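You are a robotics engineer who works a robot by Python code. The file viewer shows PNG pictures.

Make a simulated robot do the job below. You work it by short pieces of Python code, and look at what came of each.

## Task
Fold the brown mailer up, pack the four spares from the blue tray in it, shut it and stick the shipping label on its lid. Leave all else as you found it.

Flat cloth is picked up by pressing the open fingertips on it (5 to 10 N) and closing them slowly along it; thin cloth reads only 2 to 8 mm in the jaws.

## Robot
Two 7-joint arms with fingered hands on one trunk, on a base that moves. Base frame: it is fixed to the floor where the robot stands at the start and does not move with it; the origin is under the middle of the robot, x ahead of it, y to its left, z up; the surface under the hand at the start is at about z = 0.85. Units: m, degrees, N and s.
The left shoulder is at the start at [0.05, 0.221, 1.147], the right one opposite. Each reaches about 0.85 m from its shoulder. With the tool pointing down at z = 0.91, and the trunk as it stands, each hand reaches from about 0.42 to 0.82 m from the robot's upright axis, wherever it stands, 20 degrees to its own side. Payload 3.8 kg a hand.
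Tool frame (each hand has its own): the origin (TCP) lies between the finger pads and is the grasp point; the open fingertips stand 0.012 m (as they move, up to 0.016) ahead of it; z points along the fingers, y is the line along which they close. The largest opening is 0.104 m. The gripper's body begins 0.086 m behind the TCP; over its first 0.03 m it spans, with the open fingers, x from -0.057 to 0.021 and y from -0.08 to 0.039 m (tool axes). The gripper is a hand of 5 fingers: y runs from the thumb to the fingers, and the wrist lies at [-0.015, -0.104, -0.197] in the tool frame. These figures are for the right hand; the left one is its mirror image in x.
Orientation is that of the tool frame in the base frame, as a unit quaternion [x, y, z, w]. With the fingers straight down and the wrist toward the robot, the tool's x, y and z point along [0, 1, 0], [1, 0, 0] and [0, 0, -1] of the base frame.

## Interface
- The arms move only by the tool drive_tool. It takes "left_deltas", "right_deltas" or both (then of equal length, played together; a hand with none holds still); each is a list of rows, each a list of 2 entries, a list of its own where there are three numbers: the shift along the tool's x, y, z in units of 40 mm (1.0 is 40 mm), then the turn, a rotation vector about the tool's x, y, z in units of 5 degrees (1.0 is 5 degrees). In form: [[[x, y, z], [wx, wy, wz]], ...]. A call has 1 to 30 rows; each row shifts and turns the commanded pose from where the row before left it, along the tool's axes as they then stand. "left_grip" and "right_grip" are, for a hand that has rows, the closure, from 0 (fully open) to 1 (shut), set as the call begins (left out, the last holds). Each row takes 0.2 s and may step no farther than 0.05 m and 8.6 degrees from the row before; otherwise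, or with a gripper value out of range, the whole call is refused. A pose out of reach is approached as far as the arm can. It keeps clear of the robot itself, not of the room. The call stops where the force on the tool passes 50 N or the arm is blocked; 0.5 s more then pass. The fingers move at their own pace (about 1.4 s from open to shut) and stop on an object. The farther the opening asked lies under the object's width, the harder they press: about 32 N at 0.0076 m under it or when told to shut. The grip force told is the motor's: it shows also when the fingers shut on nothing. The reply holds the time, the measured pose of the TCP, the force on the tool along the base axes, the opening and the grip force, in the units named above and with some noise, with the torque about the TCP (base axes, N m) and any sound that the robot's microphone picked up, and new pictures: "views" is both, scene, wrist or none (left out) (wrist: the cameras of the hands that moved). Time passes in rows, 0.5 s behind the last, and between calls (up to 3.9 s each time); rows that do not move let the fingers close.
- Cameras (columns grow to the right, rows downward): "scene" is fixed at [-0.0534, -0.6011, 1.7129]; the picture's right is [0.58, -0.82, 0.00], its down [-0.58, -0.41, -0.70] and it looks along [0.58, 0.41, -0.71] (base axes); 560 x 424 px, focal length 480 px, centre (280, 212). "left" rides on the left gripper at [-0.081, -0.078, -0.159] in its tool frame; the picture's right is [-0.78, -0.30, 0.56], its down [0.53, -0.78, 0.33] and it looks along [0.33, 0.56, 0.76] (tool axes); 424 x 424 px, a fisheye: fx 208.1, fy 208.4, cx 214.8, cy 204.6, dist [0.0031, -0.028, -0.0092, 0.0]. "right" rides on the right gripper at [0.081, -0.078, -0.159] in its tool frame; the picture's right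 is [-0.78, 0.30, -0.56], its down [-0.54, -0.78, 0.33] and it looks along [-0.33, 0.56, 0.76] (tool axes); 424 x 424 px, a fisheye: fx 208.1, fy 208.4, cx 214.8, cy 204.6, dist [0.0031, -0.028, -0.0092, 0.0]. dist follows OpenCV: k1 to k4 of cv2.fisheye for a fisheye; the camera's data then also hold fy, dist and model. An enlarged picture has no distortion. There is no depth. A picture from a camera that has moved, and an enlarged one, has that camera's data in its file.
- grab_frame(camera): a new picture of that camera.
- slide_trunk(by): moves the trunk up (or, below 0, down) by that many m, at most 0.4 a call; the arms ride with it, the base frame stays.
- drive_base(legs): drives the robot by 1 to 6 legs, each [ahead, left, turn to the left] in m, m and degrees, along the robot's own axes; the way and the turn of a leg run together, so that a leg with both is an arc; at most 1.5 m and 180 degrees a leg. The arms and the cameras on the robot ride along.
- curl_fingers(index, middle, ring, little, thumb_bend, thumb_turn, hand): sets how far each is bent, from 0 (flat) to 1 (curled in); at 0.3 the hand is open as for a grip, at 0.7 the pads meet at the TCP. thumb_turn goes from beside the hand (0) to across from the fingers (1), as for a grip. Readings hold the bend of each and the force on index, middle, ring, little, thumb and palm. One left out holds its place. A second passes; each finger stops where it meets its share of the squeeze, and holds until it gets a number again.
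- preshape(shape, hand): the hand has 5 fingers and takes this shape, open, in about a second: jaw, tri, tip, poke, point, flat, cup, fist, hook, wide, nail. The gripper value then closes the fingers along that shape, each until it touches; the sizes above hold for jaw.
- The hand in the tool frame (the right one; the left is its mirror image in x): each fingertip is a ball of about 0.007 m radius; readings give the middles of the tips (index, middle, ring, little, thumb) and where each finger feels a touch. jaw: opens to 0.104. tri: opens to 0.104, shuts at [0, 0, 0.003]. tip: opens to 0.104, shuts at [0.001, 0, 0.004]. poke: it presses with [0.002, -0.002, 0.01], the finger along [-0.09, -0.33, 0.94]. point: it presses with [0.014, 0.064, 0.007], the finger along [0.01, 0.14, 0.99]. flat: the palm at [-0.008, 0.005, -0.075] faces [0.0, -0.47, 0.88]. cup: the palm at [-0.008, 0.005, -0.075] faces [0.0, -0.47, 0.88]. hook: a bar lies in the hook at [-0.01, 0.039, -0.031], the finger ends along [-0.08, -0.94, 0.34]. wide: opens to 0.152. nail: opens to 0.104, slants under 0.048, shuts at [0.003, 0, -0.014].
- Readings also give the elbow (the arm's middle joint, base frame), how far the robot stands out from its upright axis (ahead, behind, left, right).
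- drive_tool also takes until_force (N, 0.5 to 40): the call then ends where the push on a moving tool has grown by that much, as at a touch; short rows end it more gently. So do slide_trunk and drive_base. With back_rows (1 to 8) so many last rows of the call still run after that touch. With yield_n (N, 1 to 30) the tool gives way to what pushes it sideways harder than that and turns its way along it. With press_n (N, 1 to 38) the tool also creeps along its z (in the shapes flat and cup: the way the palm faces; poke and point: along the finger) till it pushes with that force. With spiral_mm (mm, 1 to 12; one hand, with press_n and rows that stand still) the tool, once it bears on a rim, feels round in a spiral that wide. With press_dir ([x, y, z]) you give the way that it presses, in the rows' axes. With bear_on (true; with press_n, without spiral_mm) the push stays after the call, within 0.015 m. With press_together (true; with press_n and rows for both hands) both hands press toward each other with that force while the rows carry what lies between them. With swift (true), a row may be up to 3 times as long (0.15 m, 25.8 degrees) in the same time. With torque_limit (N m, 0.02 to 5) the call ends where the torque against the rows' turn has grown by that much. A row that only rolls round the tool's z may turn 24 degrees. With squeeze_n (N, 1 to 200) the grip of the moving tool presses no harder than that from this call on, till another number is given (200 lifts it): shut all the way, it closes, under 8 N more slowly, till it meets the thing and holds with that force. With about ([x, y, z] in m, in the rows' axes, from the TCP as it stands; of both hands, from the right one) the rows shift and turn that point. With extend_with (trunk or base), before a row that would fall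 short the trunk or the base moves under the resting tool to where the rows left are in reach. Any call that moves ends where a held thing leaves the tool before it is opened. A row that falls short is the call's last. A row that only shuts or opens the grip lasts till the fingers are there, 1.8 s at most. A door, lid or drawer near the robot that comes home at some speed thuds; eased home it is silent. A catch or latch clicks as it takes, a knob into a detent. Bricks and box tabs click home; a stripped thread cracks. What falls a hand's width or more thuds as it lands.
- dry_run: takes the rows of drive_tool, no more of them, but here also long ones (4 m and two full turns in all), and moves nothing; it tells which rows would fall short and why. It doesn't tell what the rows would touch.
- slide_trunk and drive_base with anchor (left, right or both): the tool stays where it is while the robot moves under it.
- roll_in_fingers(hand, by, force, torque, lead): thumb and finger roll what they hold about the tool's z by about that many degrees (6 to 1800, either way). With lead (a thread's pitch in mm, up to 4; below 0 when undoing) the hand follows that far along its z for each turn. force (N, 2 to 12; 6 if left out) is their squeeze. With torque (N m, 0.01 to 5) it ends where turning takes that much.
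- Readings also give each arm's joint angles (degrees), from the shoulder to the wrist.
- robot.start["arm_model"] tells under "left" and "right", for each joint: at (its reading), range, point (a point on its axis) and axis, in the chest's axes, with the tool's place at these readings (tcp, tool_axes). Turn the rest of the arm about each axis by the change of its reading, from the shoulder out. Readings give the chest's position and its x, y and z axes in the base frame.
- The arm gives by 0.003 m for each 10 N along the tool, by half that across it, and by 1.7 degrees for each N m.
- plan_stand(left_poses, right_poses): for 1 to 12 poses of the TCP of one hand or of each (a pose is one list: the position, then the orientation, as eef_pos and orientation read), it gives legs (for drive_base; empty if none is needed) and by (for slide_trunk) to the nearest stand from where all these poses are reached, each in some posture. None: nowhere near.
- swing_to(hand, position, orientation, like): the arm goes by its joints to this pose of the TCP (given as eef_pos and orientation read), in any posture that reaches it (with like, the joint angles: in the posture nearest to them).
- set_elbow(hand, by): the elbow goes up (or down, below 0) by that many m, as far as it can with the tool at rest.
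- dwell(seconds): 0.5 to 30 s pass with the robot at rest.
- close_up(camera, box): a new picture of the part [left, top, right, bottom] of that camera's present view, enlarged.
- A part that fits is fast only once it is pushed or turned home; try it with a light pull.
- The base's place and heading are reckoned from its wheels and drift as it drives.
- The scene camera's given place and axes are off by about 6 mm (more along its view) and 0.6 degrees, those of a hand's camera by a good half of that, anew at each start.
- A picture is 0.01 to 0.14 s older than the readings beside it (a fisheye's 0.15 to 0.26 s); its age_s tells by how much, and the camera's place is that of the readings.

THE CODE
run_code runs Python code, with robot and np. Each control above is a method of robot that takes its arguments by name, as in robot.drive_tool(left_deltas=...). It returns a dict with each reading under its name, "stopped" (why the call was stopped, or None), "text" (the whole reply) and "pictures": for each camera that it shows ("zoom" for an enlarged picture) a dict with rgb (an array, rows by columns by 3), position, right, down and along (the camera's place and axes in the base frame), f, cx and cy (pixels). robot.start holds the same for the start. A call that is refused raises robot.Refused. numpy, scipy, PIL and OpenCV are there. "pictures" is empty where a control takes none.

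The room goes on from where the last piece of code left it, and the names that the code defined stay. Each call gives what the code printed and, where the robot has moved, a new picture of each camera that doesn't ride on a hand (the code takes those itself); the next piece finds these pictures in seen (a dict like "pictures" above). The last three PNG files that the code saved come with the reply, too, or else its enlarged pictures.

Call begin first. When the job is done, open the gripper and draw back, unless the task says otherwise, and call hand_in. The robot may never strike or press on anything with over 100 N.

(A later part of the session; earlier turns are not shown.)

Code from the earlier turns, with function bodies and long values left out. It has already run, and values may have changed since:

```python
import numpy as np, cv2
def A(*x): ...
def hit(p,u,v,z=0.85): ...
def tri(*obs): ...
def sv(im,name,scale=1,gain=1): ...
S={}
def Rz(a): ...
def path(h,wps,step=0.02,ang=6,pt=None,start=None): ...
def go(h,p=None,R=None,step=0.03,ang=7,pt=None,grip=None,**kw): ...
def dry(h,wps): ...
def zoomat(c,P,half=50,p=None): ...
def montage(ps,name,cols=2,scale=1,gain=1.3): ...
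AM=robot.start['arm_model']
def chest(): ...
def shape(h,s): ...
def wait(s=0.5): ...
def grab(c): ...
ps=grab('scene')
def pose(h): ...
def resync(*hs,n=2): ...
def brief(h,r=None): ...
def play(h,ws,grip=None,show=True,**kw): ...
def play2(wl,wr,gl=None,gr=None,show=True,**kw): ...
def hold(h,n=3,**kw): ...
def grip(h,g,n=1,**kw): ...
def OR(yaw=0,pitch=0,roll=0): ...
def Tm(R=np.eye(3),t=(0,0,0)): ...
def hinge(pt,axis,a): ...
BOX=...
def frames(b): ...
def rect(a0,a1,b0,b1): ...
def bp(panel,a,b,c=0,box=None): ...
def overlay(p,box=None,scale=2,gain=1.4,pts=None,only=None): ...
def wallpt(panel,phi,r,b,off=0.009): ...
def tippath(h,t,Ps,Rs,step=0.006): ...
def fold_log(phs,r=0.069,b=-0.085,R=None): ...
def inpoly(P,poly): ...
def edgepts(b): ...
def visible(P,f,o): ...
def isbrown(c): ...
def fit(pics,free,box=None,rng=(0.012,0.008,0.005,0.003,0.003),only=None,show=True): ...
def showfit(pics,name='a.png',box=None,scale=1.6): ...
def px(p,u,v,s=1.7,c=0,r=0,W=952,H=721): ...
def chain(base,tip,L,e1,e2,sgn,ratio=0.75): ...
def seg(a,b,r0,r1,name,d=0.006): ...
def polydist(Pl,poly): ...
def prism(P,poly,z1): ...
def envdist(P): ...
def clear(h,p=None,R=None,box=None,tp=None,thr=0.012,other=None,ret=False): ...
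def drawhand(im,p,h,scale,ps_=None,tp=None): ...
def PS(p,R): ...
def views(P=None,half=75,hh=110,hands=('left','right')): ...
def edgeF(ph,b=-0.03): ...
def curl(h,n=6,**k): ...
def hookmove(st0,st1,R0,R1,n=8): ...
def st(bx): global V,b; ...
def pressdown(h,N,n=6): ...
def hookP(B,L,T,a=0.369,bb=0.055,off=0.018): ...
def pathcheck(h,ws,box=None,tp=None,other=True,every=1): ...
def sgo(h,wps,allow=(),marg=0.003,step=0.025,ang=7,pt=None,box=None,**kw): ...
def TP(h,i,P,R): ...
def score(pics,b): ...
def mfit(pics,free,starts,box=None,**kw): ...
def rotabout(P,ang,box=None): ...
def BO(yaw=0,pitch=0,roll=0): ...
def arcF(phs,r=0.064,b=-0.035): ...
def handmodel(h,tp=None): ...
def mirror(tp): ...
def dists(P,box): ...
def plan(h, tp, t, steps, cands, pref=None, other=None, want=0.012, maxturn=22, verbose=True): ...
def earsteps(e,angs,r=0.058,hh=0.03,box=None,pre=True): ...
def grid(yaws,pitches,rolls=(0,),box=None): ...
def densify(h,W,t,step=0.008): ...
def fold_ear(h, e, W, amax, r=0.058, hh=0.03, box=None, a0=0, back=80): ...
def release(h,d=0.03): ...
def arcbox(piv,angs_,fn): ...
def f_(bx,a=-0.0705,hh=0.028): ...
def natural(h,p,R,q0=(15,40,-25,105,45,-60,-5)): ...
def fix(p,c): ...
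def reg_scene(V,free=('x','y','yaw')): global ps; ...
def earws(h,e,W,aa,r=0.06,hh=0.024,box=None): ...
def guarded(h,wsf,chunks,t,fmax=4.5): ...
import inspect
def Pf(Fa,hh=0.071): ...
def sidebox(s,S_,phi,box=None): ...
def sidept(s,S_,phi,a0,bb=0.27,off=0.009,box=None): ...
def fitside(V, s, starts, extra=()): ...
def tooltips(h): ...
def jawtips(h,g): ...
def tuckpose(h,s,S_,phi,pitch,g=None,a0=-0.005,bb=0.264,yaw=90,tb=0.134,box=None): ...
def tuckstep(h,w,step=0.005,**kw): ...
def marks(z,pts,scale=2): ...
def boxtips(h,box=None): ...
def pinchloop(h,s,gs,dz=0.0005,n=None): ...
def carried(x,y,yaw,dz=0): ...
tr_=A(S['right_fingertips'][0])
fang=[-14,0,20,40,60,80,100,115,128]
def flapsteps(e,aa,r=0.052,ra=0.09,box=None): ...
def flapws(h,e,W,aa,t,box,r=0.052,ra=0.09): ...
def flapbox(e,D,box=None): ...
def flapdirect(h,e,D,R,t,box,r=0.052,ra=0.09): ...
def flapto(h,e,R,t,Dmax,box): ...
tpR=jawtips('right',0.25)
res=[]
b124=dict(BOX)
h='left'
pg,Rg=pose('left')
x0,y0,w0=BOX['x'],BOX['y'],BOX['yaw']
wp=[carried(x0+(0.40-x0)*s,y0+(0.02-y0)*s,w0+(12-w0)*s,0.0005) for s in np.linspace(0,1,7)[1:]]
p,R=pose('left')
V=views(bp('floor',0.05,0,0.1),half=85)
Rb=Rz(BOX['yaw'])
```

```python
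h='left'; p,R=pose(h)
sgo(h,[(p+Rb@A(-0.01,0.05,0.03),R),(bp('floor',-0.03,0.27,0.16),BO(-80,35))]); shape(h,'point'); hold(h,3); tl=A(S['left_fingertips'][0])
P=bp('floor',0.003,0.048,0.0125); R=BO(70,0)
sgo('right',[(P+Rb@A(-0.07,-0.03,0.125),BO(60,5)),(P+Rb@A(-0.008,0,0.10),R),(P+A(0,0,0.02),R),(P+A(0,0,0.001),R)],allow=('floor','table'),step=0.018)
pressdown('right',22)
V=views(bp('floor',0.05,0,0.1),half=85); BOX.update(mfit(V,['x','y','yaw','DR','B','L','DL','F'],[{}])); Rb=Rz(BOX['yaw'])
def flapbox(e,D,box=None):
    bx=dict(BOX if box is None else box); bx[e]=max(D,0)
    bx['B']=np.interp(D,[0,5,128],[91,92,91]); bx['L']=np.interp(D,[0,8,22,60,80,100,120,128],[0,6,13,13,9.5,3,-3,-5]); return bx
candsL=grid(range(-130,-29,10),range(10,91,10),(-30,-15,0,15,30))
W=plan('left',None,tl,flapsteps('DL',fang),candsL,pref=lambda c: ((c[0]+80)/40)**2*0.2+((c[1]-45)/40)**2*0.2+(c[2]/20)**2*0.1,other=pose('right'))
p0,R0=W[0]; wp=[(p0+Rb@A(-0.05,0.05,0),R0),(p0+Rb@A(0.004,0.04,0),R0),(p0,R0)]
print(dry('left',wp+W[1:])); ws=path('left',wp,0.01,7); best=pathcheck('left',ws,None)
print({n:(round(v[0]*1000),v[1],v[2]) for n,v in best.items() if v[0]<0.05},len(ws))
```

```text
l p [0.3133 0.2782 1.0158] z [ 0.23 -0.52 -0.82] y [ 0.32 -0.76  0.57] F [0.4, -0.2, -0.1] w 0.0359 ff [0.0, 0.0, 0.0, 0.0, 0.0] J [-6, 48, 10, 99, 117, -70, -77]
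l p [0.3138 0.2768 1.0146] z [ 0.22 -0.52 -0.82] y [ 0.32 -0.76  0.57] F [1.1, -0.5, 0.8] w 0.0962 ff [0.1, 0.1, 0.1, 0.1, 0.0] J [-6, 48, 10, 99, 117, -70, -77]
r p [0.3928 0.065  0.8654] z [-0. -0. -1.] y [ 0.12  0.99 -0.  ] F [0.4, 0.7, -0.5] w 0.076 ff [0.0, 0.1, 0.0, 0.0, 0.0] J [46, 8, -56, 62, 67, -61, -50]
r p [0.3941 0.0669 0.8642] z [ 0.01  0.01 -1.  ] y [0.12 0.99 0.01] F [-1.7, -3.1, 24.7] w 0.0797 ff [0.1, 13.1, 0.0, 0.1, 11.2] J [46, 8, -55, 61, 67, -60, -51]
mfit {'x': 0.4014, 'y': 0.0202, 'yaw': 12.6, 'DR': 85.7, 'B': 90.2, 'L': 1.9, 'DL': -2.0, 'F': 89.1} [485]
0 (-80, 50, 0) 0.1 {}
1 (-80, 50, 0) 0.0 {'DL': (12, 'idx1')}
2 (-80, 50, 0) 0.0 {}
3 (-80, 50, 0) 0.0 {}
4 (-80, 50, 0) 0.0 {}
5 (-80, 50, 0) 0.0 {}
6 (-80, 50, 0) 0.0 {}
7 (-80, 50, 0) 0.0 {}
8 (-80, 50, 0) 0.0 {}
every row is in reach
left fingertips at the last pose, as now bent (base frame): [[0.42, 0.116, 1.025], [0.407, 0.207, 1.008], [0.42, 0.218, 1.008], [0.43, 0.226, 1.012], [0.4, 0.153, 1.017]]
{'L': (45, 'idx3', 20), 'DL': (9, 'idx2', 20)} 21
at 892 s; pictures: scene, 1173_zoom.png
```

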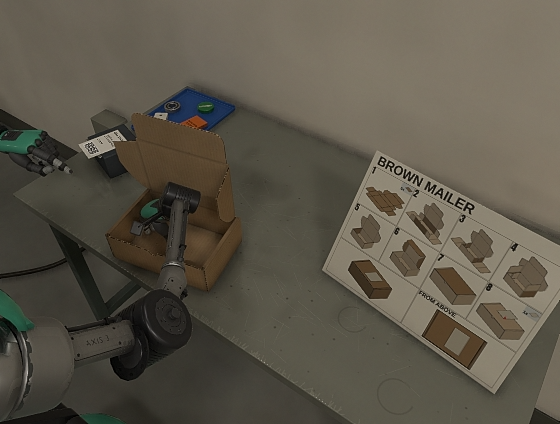

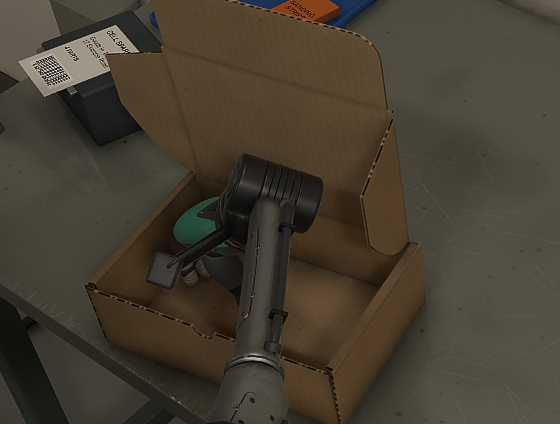

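```python
h='left'; sgo(h,wp,step=0.015); bx=dict(BOX); R=W[0][1]
ok=guarded(h,lambda aa: flapws(h,'DL',W,aa,tl,bx),[[0,8,15,25]],tl,fmax=5)
Vv=lambda: views(bp('floor',0.05,0.03,0.14),half=85)
V=Vv(); b2=mfit(V,['DL','B','L','DR'],[dict(DL=22,B=92,L=13),dict(DL=12,B=92,L=20)]); showfit(V,'a.png',box=b2,scale=1.4); brief('right')
```

```text
l p [0.4591 0.2429 0.9737] z [ 0.29 -0.71 -0.64] y [ 0.24 -0.59  0.77] F [-0.3, 0.5, 0.7] w 0.0962 ff [0.0, 0.1, 0.0, 0.0, 0.0] J [35, 28, -7, 45, 115, -82, -99]
    25 F [2.2, 0.5, 0.0] ff [2.6, 0.0, 0.0, 0.0, 0.0, 0.1] J [18, 31, -3, 67, 119, -76, -94]
mfit {'DL': 22.6, 'B': 90.3, 'L': 16.6, 'DR': 86.0} [437, 438]
r p [0.3941 0.0691 0.8642] z [ 0.01  0.   -1.  ] y [0.12 0.99 0.  ] F [-0.4, -1.3, 22.1] w 0.075 ff [8.9, 0.7, 0.0, 0.0, 12.1] J [46, 7, -56, 60, 68, -60, -51]
at 898 s; pictures: scene, a.png
```

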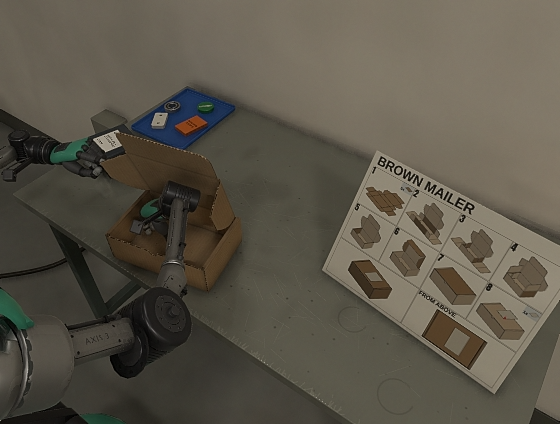

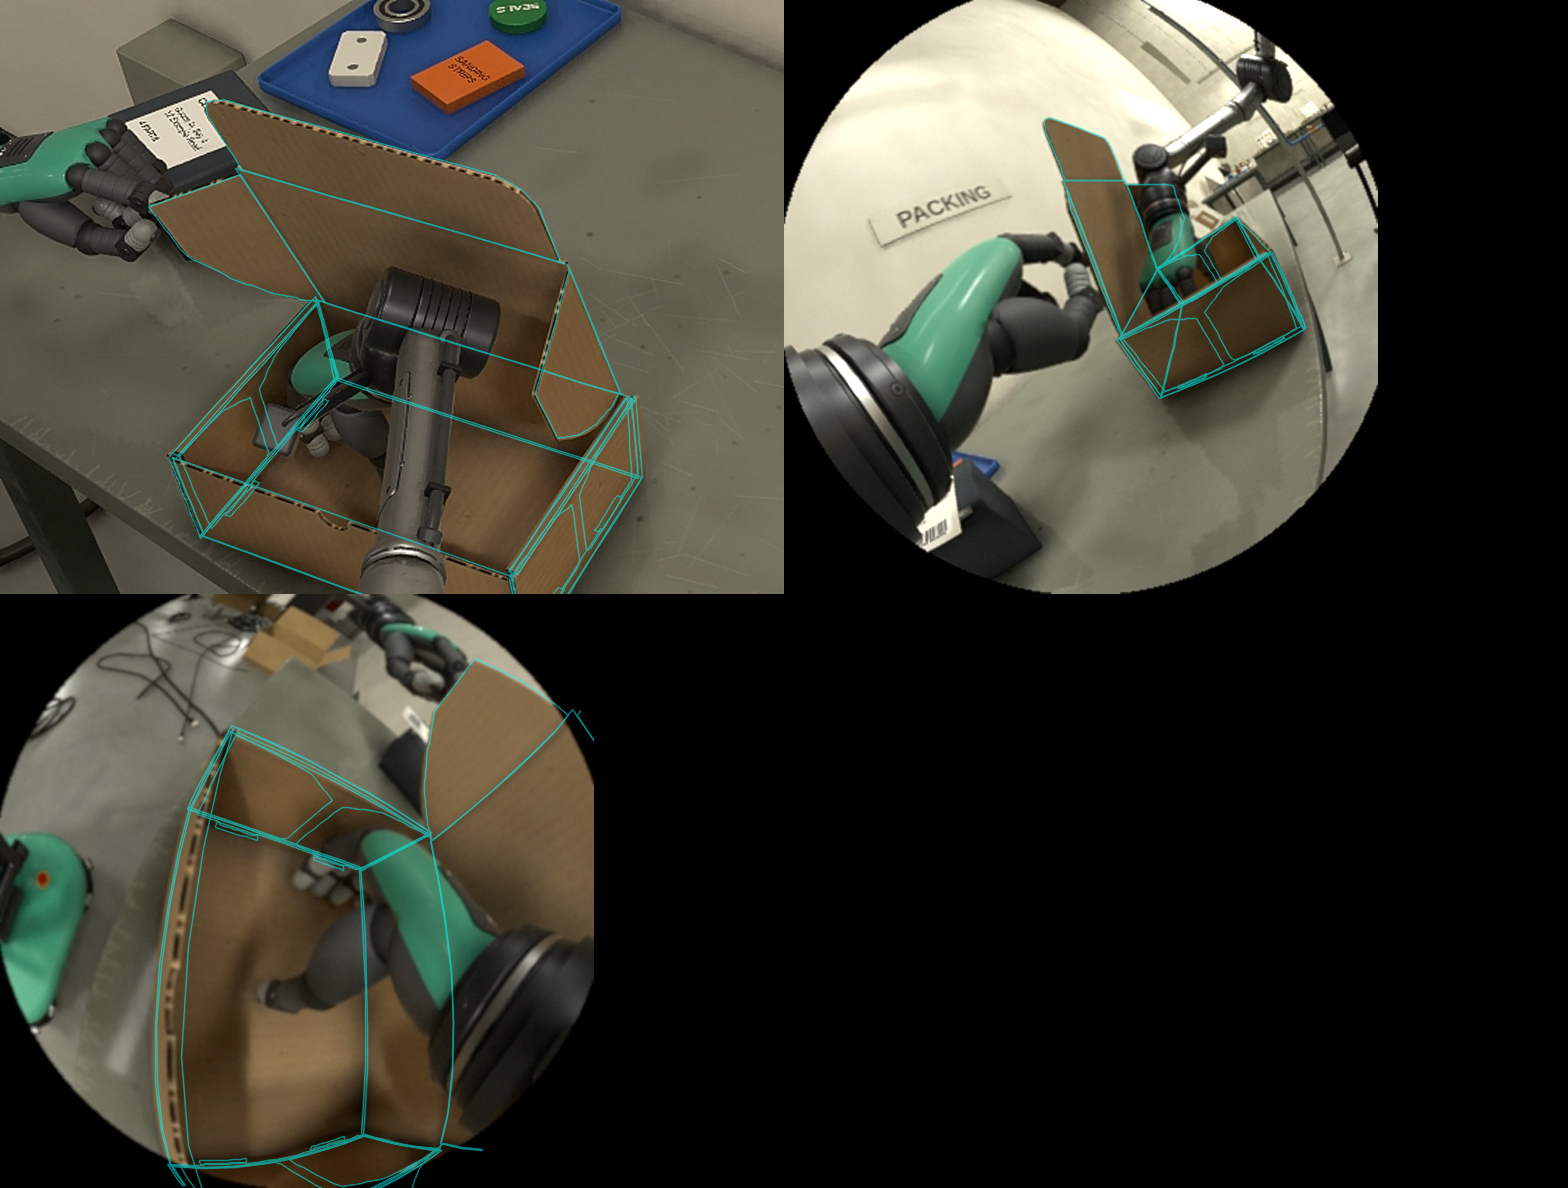

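```python
for Dt,dL in [(42,0),(62,-2),(82,-4),(102,-5),(118,-5)]:
    D0=b2['DL']; ws=[]
    for s in (0.5,1):
        bb=dict(b2); bb['L']+=dL*s; ws.append(flapdirect(h,'DL',D0+(Dt-D0)*s,R,tl,bb))
    play(h,densify(h,ws,tl)); 
    V=Vv(); b2=mfit(V,['DL','B','L'],[dict(DL=Dt,L=b2['L']+dL),dict(DL=Dt-8,L=b2['L']+dL+4)],box=b2)
    if max(S[h+'_finger forces'])>5.5: print('guard'); break
showfit(V,'a.png',box=b2,scale=1.4)
```

```text
l p [0.3914 0.2246 0.961 ] z [ 0.3  -0.71 -0.64] y [ 0.25 -0.59  0.77] F [1.6, 2.9, 0.4] w 0.0 ff [2.8, 0.0, 0.0, 0.0, 0.0] J [14, 31, -2, 70, 119, -75, -94]
mfit {'DL': 39.0, 'B': 90.0, 'L': 18.7} [445, 446]
l p [0.3824 0.2128 0.9593] z [ 0.3  -0.71 -0.64] y [ 0.25 -0.59  0.77] F [3.6, 3.6, -0.3] w 0.0 ff [4.9, 0.0, 0.1, 0.0, 0.0] J [12, 31, -3, 74, 120, -73, -94]
mfit {'DL': 58.1, 'B': 89.9, 'L': 18.1} [440, 437]
l p [0.3805 0.1917 0.9577] z [ 0.29 -0.71 -0.64] y [ 0.25 -0.59  0.77] F [-0.2, 2.1, 0.7] w 0.0 ff [1.7, 0.0, 0.1, 0.0, 0.1] J [11, 30, -4, 76, 119, -71, -93]
mfit {'DL': 83.0, 'B': 90.7, 'L': 14.9} [436, 439]
l p [0.3858 0.1748 0.9624] z [ 0.29 -0.71 -0.64] y [ 0.24 -0.59  0.77] F [0.6, 2.5, 0.8] w 0.0 ff [2.0, 0.0, 0.0, 0.1, 0.1] J [12, 29, -5, 77, 117, -69, -92]
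mfit {'DL': 100.0, 'B': 90.7, 'L': 9.1} [454, 453]
l p [0.3987 0.1635 0.968 ] z [ 0.29 -0.71 -0.64] y [ 0.25 -0.59  0.77] F [-0.3, 1.3, 0.3] w 0.096 ff [2.0, 0.0, 0.0, 0.0, 0.0] J [14, 28, -7, 76, 116, -68, -91]
mfit {'DL': 114.7, 'B': 89.5, 'L': 7.1} [466, 467]
at 904 s; pictures: scene, a.png
```

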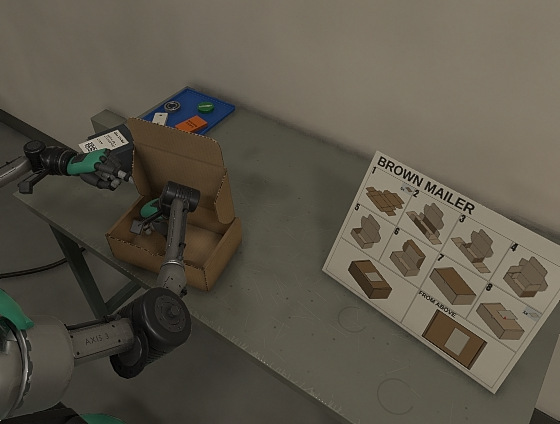

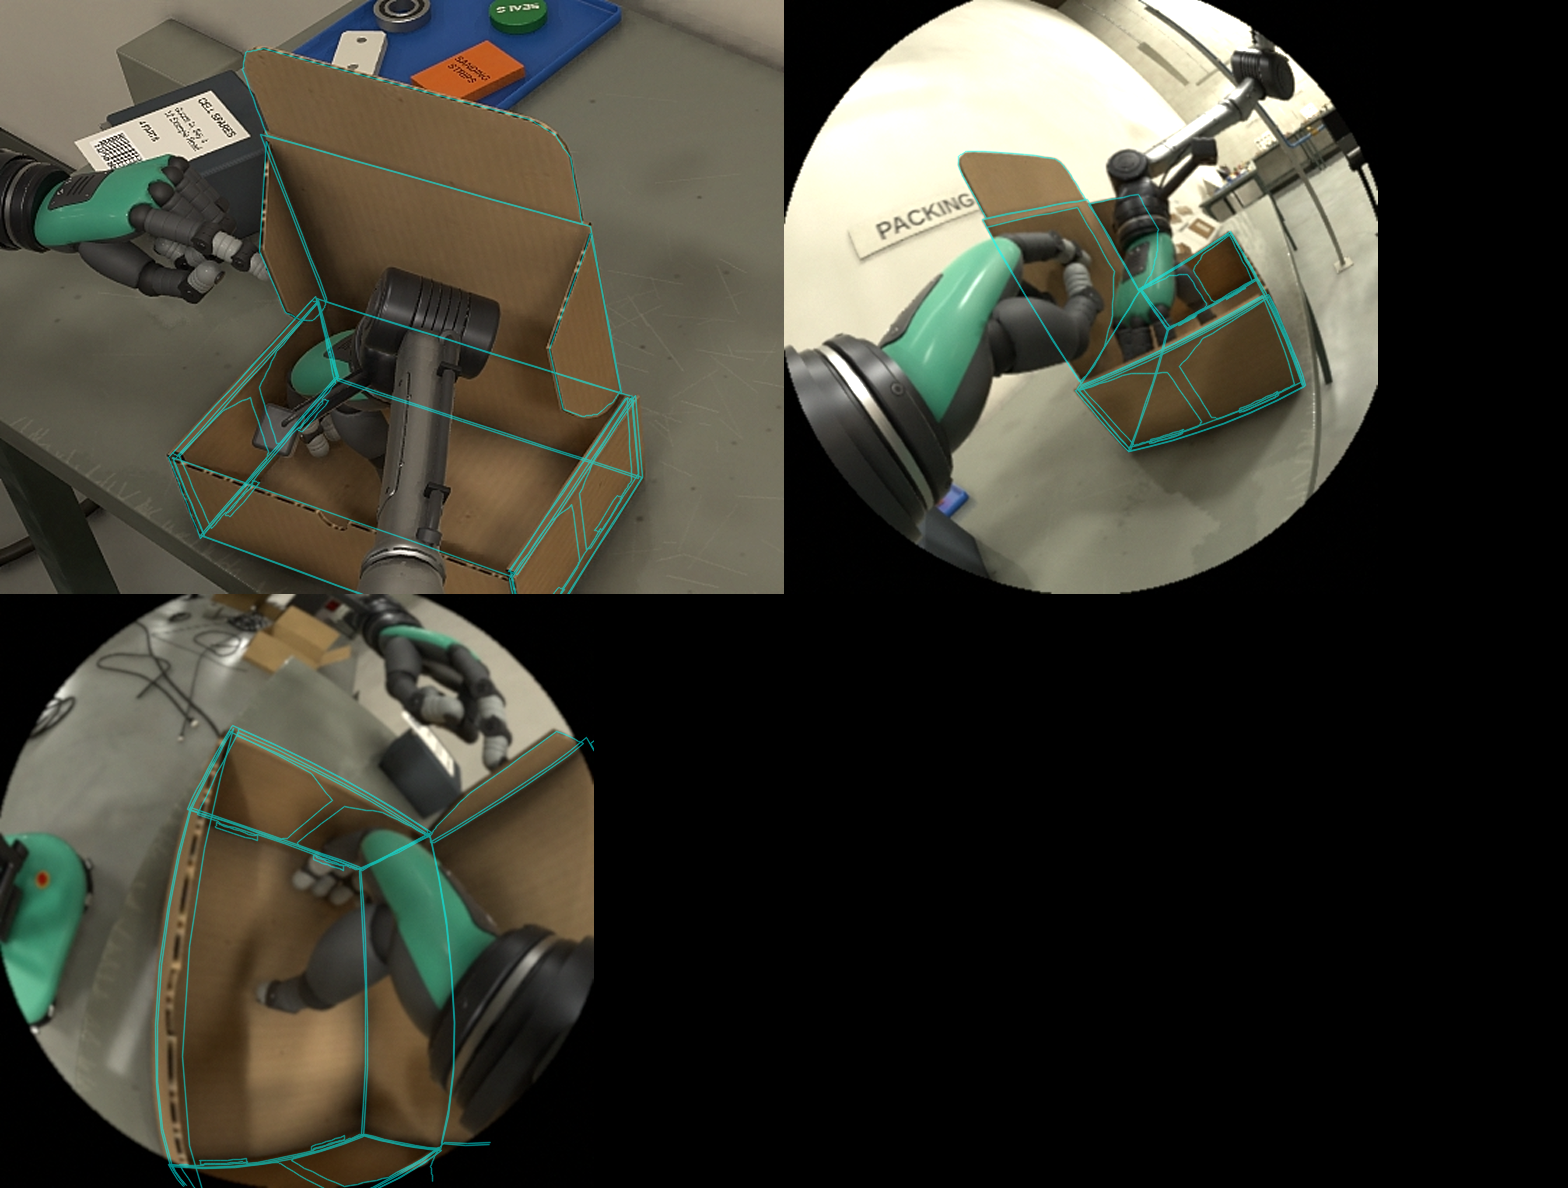

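```python
bb=dict(b2); bb['L']-=4
play(h,densify(h,[flapdirect(h,'DL',126,R,tl,bb)],tl))
V=Vv(); b2=mfit(V,['DL','B','L'],[dict(DL=125,L=bb['L'])],box=b2)
bb=dict(b2); bb['L']+=2
play(h,densify(h,[flapdirect(h,'DL',D,R,tl,bb) for D in (110,95,80,62)],tl)); wait()
V=Vv(); BOX.update(mfit(V,['DL','B','L','DR','T','F'],[dict(DL=85,L=bb['L'])],box=b2)); showfit(V,'a.png',scale=1.4)
```

```text
l p [0.4079 0.1573 0.9716] z [ 0.29 -0.71 -0.64] y [ 0.24 -0.59  0.77] F [-1.3, 2.8, -0.2] w 0.0001 ff [2.0, 0.0, 0.0, 0.1, 0.0] J [16, 27, -8, 75, 115, -68, -91]
mfit {'DL': 125.6, 'B': 90.3, 'L': 2.6} [471]
l p [0.3985 0.2126 0.9689] z [ 0.29 -0.71 -0.64] y [ 0.24 -0.59  0.77] F [0.3, -0.1, 0.8] w 0.0001 ff [0.0, 0.1, 0.0, 0.0, 0.0] J [16, 31, -4, 71, 120, -73, -93]
mfit {'DL': 83.5, 'B': 90.6, 'L': 3.1, 'DR': 85.4, 'T': -1.3, 'F': 89.0} [451]
at 908 s; pictures: scene, a.png
```

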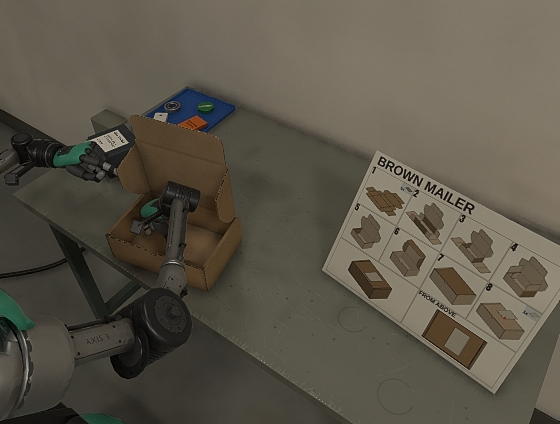

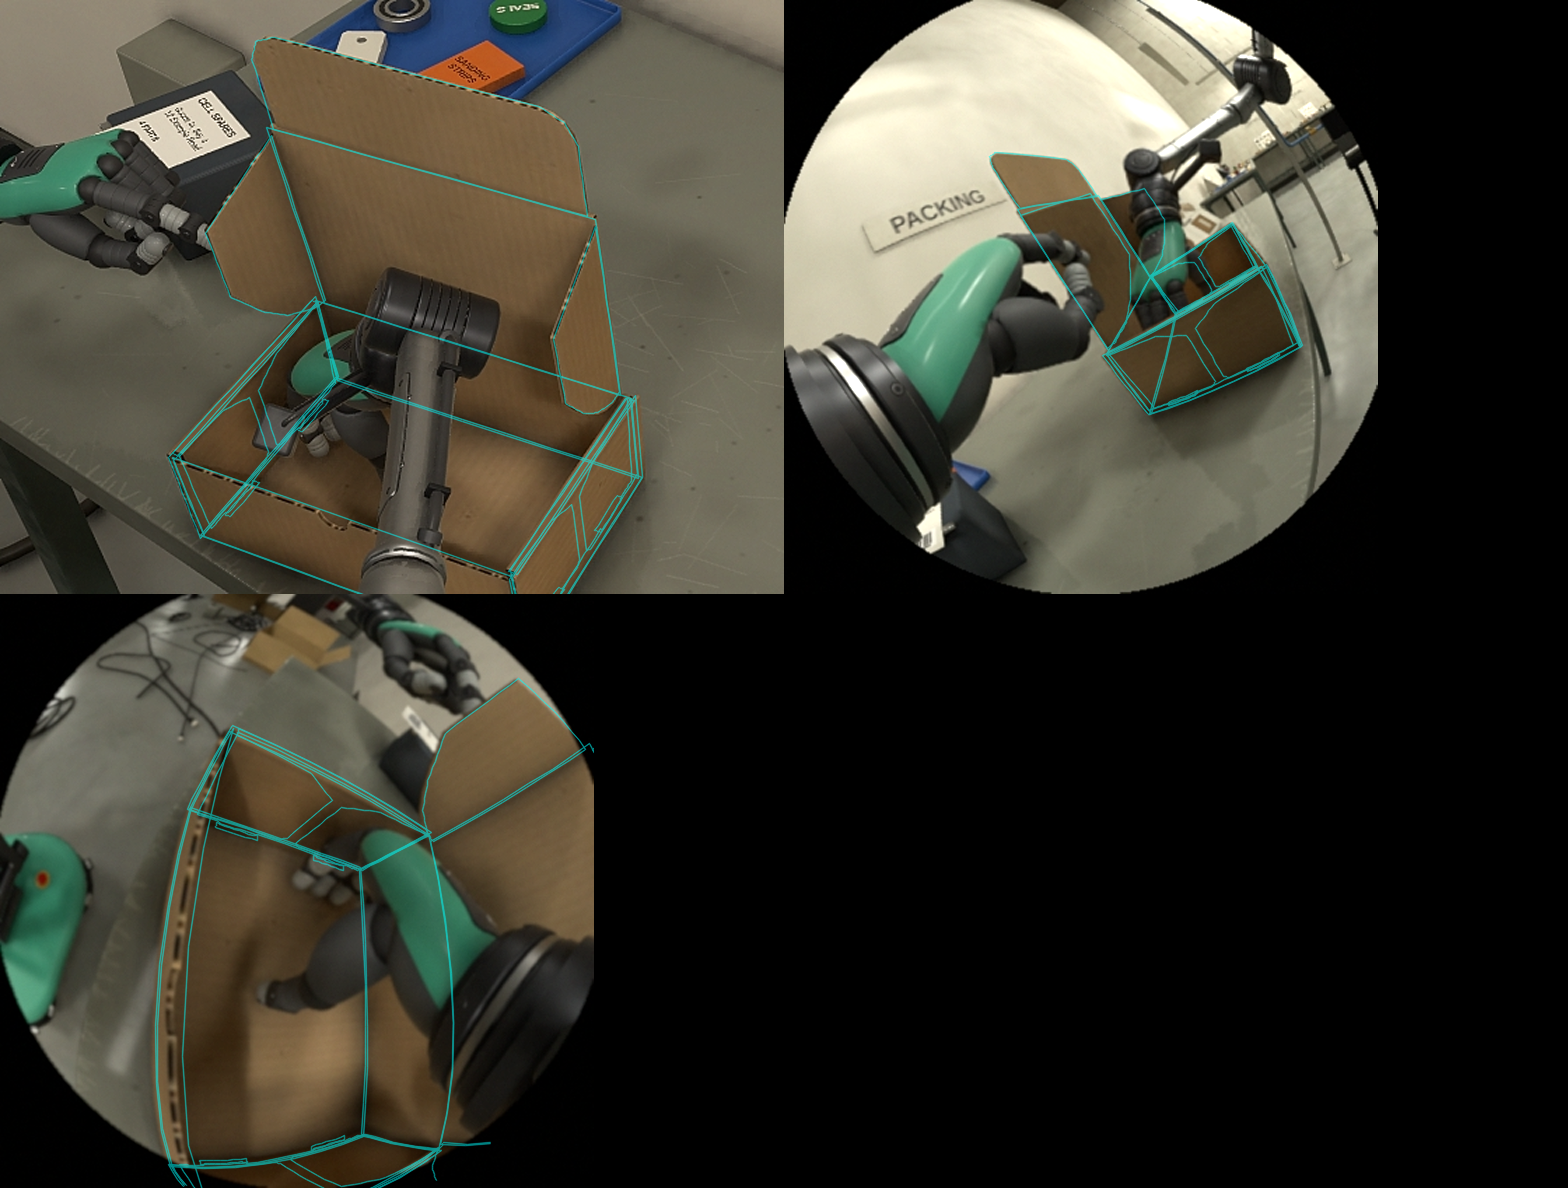

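```python
flapto(h,'DL',R,tl,127,BOX)
V=Vv(); BOX.update(mfit(V,['DL','B','L','DR'],[dict(DL=87)]))
p,R=pose(h); sgo(h,[(p+Rb@A(-0.03,0.05,0),R),(A(0.27,0.30,1.03),OR(-55,25))]); shape(h,'jaw'); grip(h,0.3)
h='right'; release(h,0.0); p,R=pose(h)
sgo(h,[(p+Rb@A(-0.012,-0.005,0.03),R),(p+Rb@A(-0.025,-0.01,0.10),R),(p+Rb@A(-0.11,-0.04,0.13),BO(50,10)),(A(0.25,-0.12,1.06),OR(30,20))],allow=('floor','table'))
wait(); V=views(bp('floor',0.05,0,0.14),half=85); BOX.update(mfit(V,['x','y','yaw','DR','B','L','DL','F','T'],[{}])); Rb=Rz(BOX['yaw']); showfit(V,'a.png',scale=1.4)
```

```text
l p [0.4119 0.1578 0.9759] z [ 0.29 -0.71 -0.64] y [ 0.24 -0.59  0.77] F [-1.0, 1.8, -1.7] w 0.0961 ff [1.7, 0.1, 0.0, 0.0, 0.0] J [17, 27, -8, 75, 116, -68, -90]
mfit {'DL': 87.8, 'B': 90.8, 'L': 2.5, 'DR': 85.3} [460]
l p [0.2712 0.2992 1.0309] z [ 0.24 -0.34 -0.91] y [ 0.52 -0.74  0.42] F [-0.4, -0.3, 0.1] w 0.0 ff [0.0, 0.0, 0.0, 0.0, 0.0] J [-30, 53, 28, 116, 110, -58, -61]
l p [0.2715 0.2992 1.0306] z [ 0.24 -0.35 -0.91] y [ 0.52 -0.74  0.42] F [0.1, -0.2, 0.1] w 0.0726 ff [0.1, 0.0, 0.0, 0.0, 0.1] J [-30, 54, 28, 116, 110, -59, -62]
  >> right hand out of reach, approached as far as the arm can: row 14 (row 14: joint 4 at its end (1 is at the shoulder); short by 0.013 m and 3.0 degrees)
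r p [ 0.2613 -0.0905  1.0405] z [ 0.24  0.18 -0.95] y [0.75 0.59 0.3 ] F [-0.3, 0.5, 0.7] w 0.0799 ff [0.0, 0.0, 0.1, 0.1, 0.1] J [5, 56, -26, 144, 34, -54, 23]
mfit {'x': 0.4007, 'y': 0.0201, 'yaw': 12.9, 'DR': 85.6, 'B': 90.7, 'L': 2.4, 'DL': 88.0, 'F': 88.6, 'T': -0.4} [573]
at 924 s; pictures: scene, a.png
```

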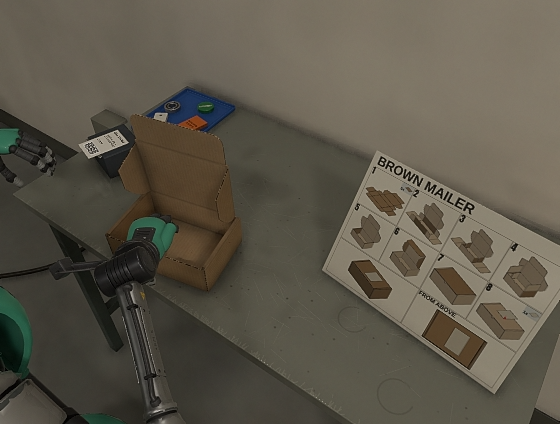

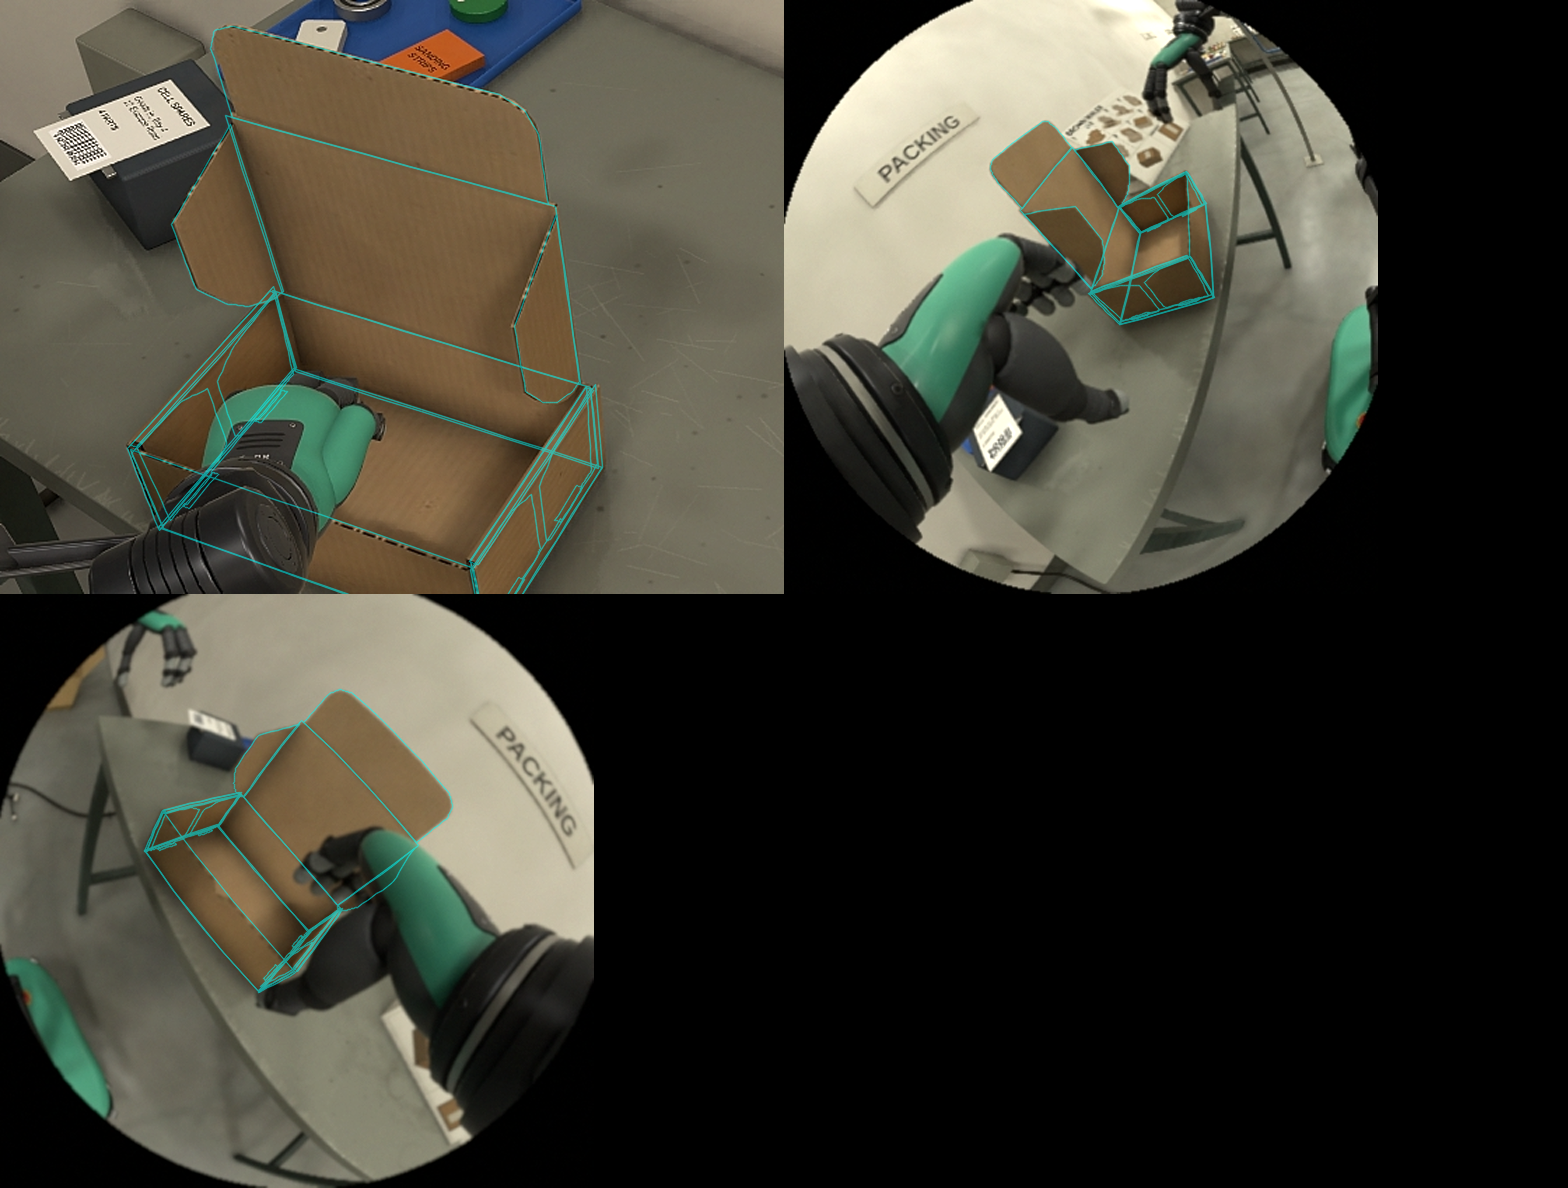

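```python
resync('right'); 
sgo('right',[(A(0.27,-0.28,1.04),OR(45,15))])
c,Cc=chest(); print('shoulder',np.round(c+Cc@A(AM['left']['point'][1]),3))
sgo('left',[(A(0.36,0.36,1.10),OR(-20,20)),(A(0.58,0.38,1.10),OR(0,25))],step=0.03); wait()
Pt=A(0.82,0.39,0.86)
zl=zoomat('left',Pt,55); zs=zoomat('scene',Pt,55,ps); gl=grab('left')
montage([marks(zl,[],2),marks(zs,[],2)],'a.png',cols=2,gain=1); sv(gl,'b.png',1.5)
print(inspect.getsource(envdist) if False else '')
```

```text
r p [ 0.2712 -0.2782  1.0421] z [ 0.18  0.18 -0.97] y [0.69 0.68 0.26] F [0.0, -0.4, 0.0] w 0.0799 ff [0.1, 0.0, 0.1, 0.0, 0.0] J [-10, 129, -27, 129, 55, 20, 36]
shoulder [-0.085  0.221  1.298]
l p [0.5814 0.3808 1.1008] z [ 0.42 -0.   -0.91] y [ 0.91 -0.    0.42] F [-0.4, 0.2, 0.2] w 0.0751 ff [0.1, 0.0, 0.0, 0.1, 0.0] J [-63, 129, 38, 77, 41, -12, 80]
at 931 s; pictures: scene, b.png
```

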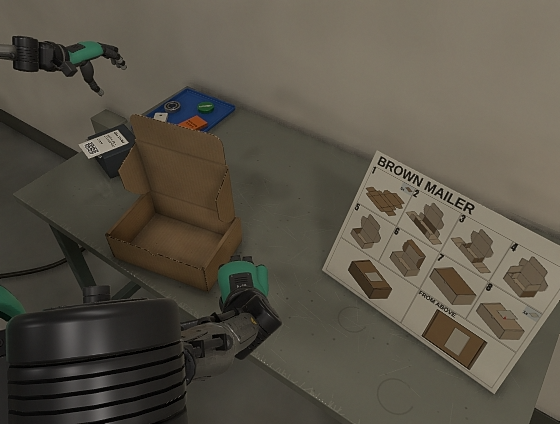

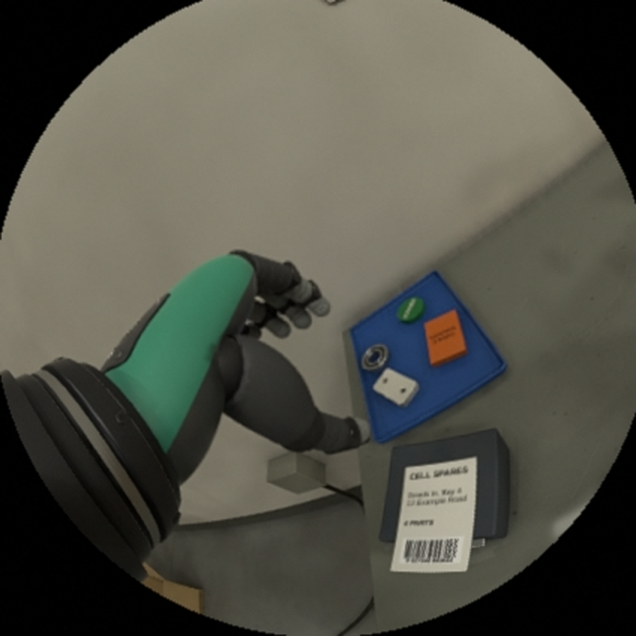

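```python
zl=zoomat('left',Pt,48); zs=zoomat('scene',A(0.82,0.39,0.865),42,ps)
sv(zl,'a.png',2,1.3); sv(zs,'c.png',2,1.7)
print(S['left_elbow'],S['right_elbow'])
```

```text
[0.1031, 0.4376, 1.3677] [-0.021, -0.4566, 1.4641]
at 931 s; pictures: a.png, c.png
```

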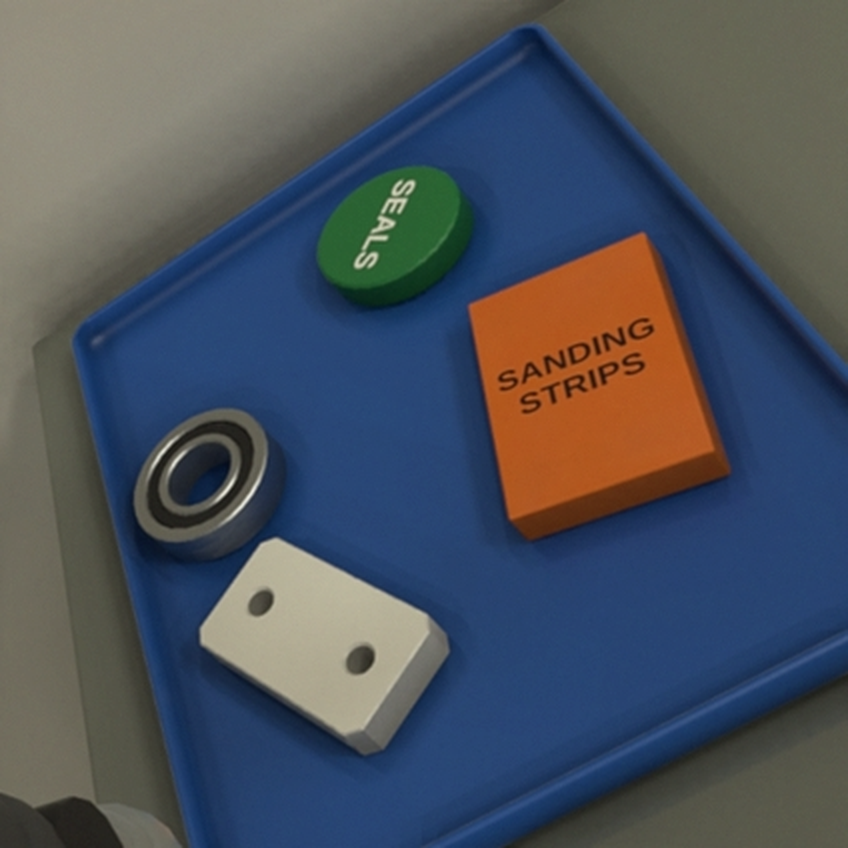

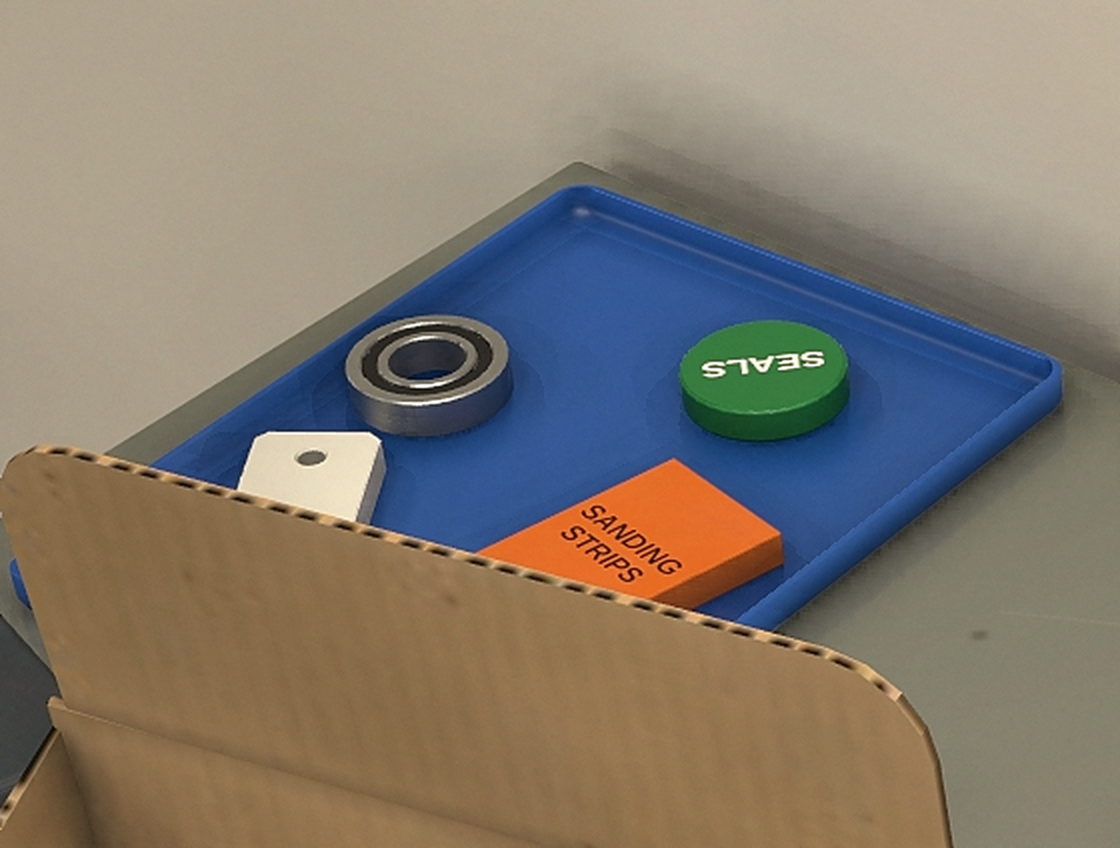

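```python
def px(u): return (u+0.5)/2-0.5
def T2(a,b): 
    X,res=tri((zl,px(a[0]),px(a[1])),(zs,px(b[0]),px(b[1]))); return np.round(X,4),res
print('orange far-left',T2((469,305),(675,459)),'far-right',T2((645,233),(780,532)))
print('hole far',T2((261,601),(311,457)))
print('bearing c',T2((201,474),(428,360)),'tin c',T2((390,228),(764,367)))
print('tray far-left rim',T2((76,332),(582,187)),'far-right',T2((533,24),(1060,364)))
H=lambda u,v,z: np.round(hit(zl,px(u),px(v),z),4)
for z in (0.867,0.87):
    o=[H(*q,z) for q in [(469,305),(645,233),(716,451),(511,518)]]; print('orange',z,o,[round(np.linalg.norm(o[i]-o[(i+1)%4]),4) for i in range(4)])
print('orange bottom',H(730,472,0.853),H(531,540,0.853))
print('tray near-left',hit(gl,378/1.5,443/1.5,0.865),'near-right',hit(gl,508/1.5,367/1.5,0.865))
```

```text
orange far-left (array([0.8296, 0.3515, 0.8633]), array([0.0006, 0.0006])) far-right (array([0.8178, 0.2976, 0.8642]), array([0.0004, 0.0004]))
hole far (array([0.7633, 0.443 , 0.8647]), array([0.0005, 0.0005]))
bearing c (array([0.8238, 0.4523, 0.8642]), array([0.0001, 0.0001])) tin c (array([0.8842, 0.3635, 0.8627]), array([0.0001, 0.0001]))
tray far-left rim (array([0.9372, 0.4929, 0.8578]), array([0.0004, 0.0004])) far-right (array([0.9409, 0.2882, 0.8621]), array([0.0002, 0.0002]))
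orange 0.867 [array([0.8264, 0.351 , 0.867 ]), array([0.8153, 0.2976, 0.867 ]), array([0.7348, 0.3134, 0.867 ]), array([0.7461, 0.3665, 0.867 ])] [np.float64(0.0545), np.float64(0.082), np.float64(0.0543), np.float64(0.0818)]
orange 0.87 [array([0.823 , 0.3506, 0.87  ]), array([0.812 , 0.2976, 0.87  ]), array([0.7323, 0.3133, 0.87  ]), array([0.7435, 0.3659, 0.87  ])] [np.float64(0.0541), np.float64(0.0812), np.float64(0.0538), np.float64(0.081)]
orange bottom [0.7386 0.3139 0.853 ] [0.7485 0.3668 0.853 ]
tray near-left [0.6655 0.4742 0.865 ] near-right [0.6735 0.2749 0.865 ]
at 931 s; pictures: none, as the robot has not moved
```

```python
zt=0.8645
def poly(q): return A([hit(zl,px(u),px(v),zt) for u,v in q])
O=poly([(469,305),(645,233),(716,451),(511,518)]); Wb=poly([(268,535),(440,620),(366,742),(196,632)])
for n,P in (('orange',O),('block',Wb)):
    print(n,np.round(P.mean(0),4),[(round(np.linalg.norm(P[i]-P[(i+1)%4]),4),round(np.degrees(np.arctan2(*(P[(i+1)%4]-P[i])[[1,0]])),1)) for i in range(4)])
def circ(P):
    M=np.c_[2*P[:,:2],np.ones(len(P))]; s=np.linalg.lstsq(M,(P[:,:2]**2).sum(1),rcond=None)[0]; return np.round(s[:2],4),round(2*np.sqrt(s[2]+s[:2]@s[:2]),4)
print('tin',circ(poly([(317,255),(345,200),(415,166),(461,200),(440,252),(365,289)])),'bearing',circ(poly([(134,497),(160,437),(220,408),(268,447),(245,508),(180,542)])))
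z1=robot.close_up(camera='scene',box=[0,180,260,424])['pictures']['zoom']; sv(z1,'a.png',1.6,2.2)
gr=grab('right'); sv(gr,'b.png',2,1.2)
print(S.get('stands out'),S.get('robot x, y, heading'))
```

```text
orange [0.7831 0.3324 0.8645] [(np.float64(0.055), np.float64(-101.7)), (np.float64(0.0826), np.float64(168.9)), (np.float64(0.0547), np.float64(77.9)), (np.float64(0.0823), np.float64(-10.9))]
block [0.7464 0.4304 0.8645] [(np.float64(0.0695), np.float64(-144.5)), (np.float64(0.038), np.float64(128.5)), (np.float64(0.0728), np.float64(34.4)), (np.float64(0.0367), np.float64(-56.4))]
tin (array([0.8829, 0.3637]), np.float64(0.0541)) bearing (array([0.8247, 0.4528]), np.float64(0.0529))
[0.738, 0.358, 0.508, 0.531] [-0.0984, 0.0021, -0.0]
at 931 s; pictures: a.png, b.png
```

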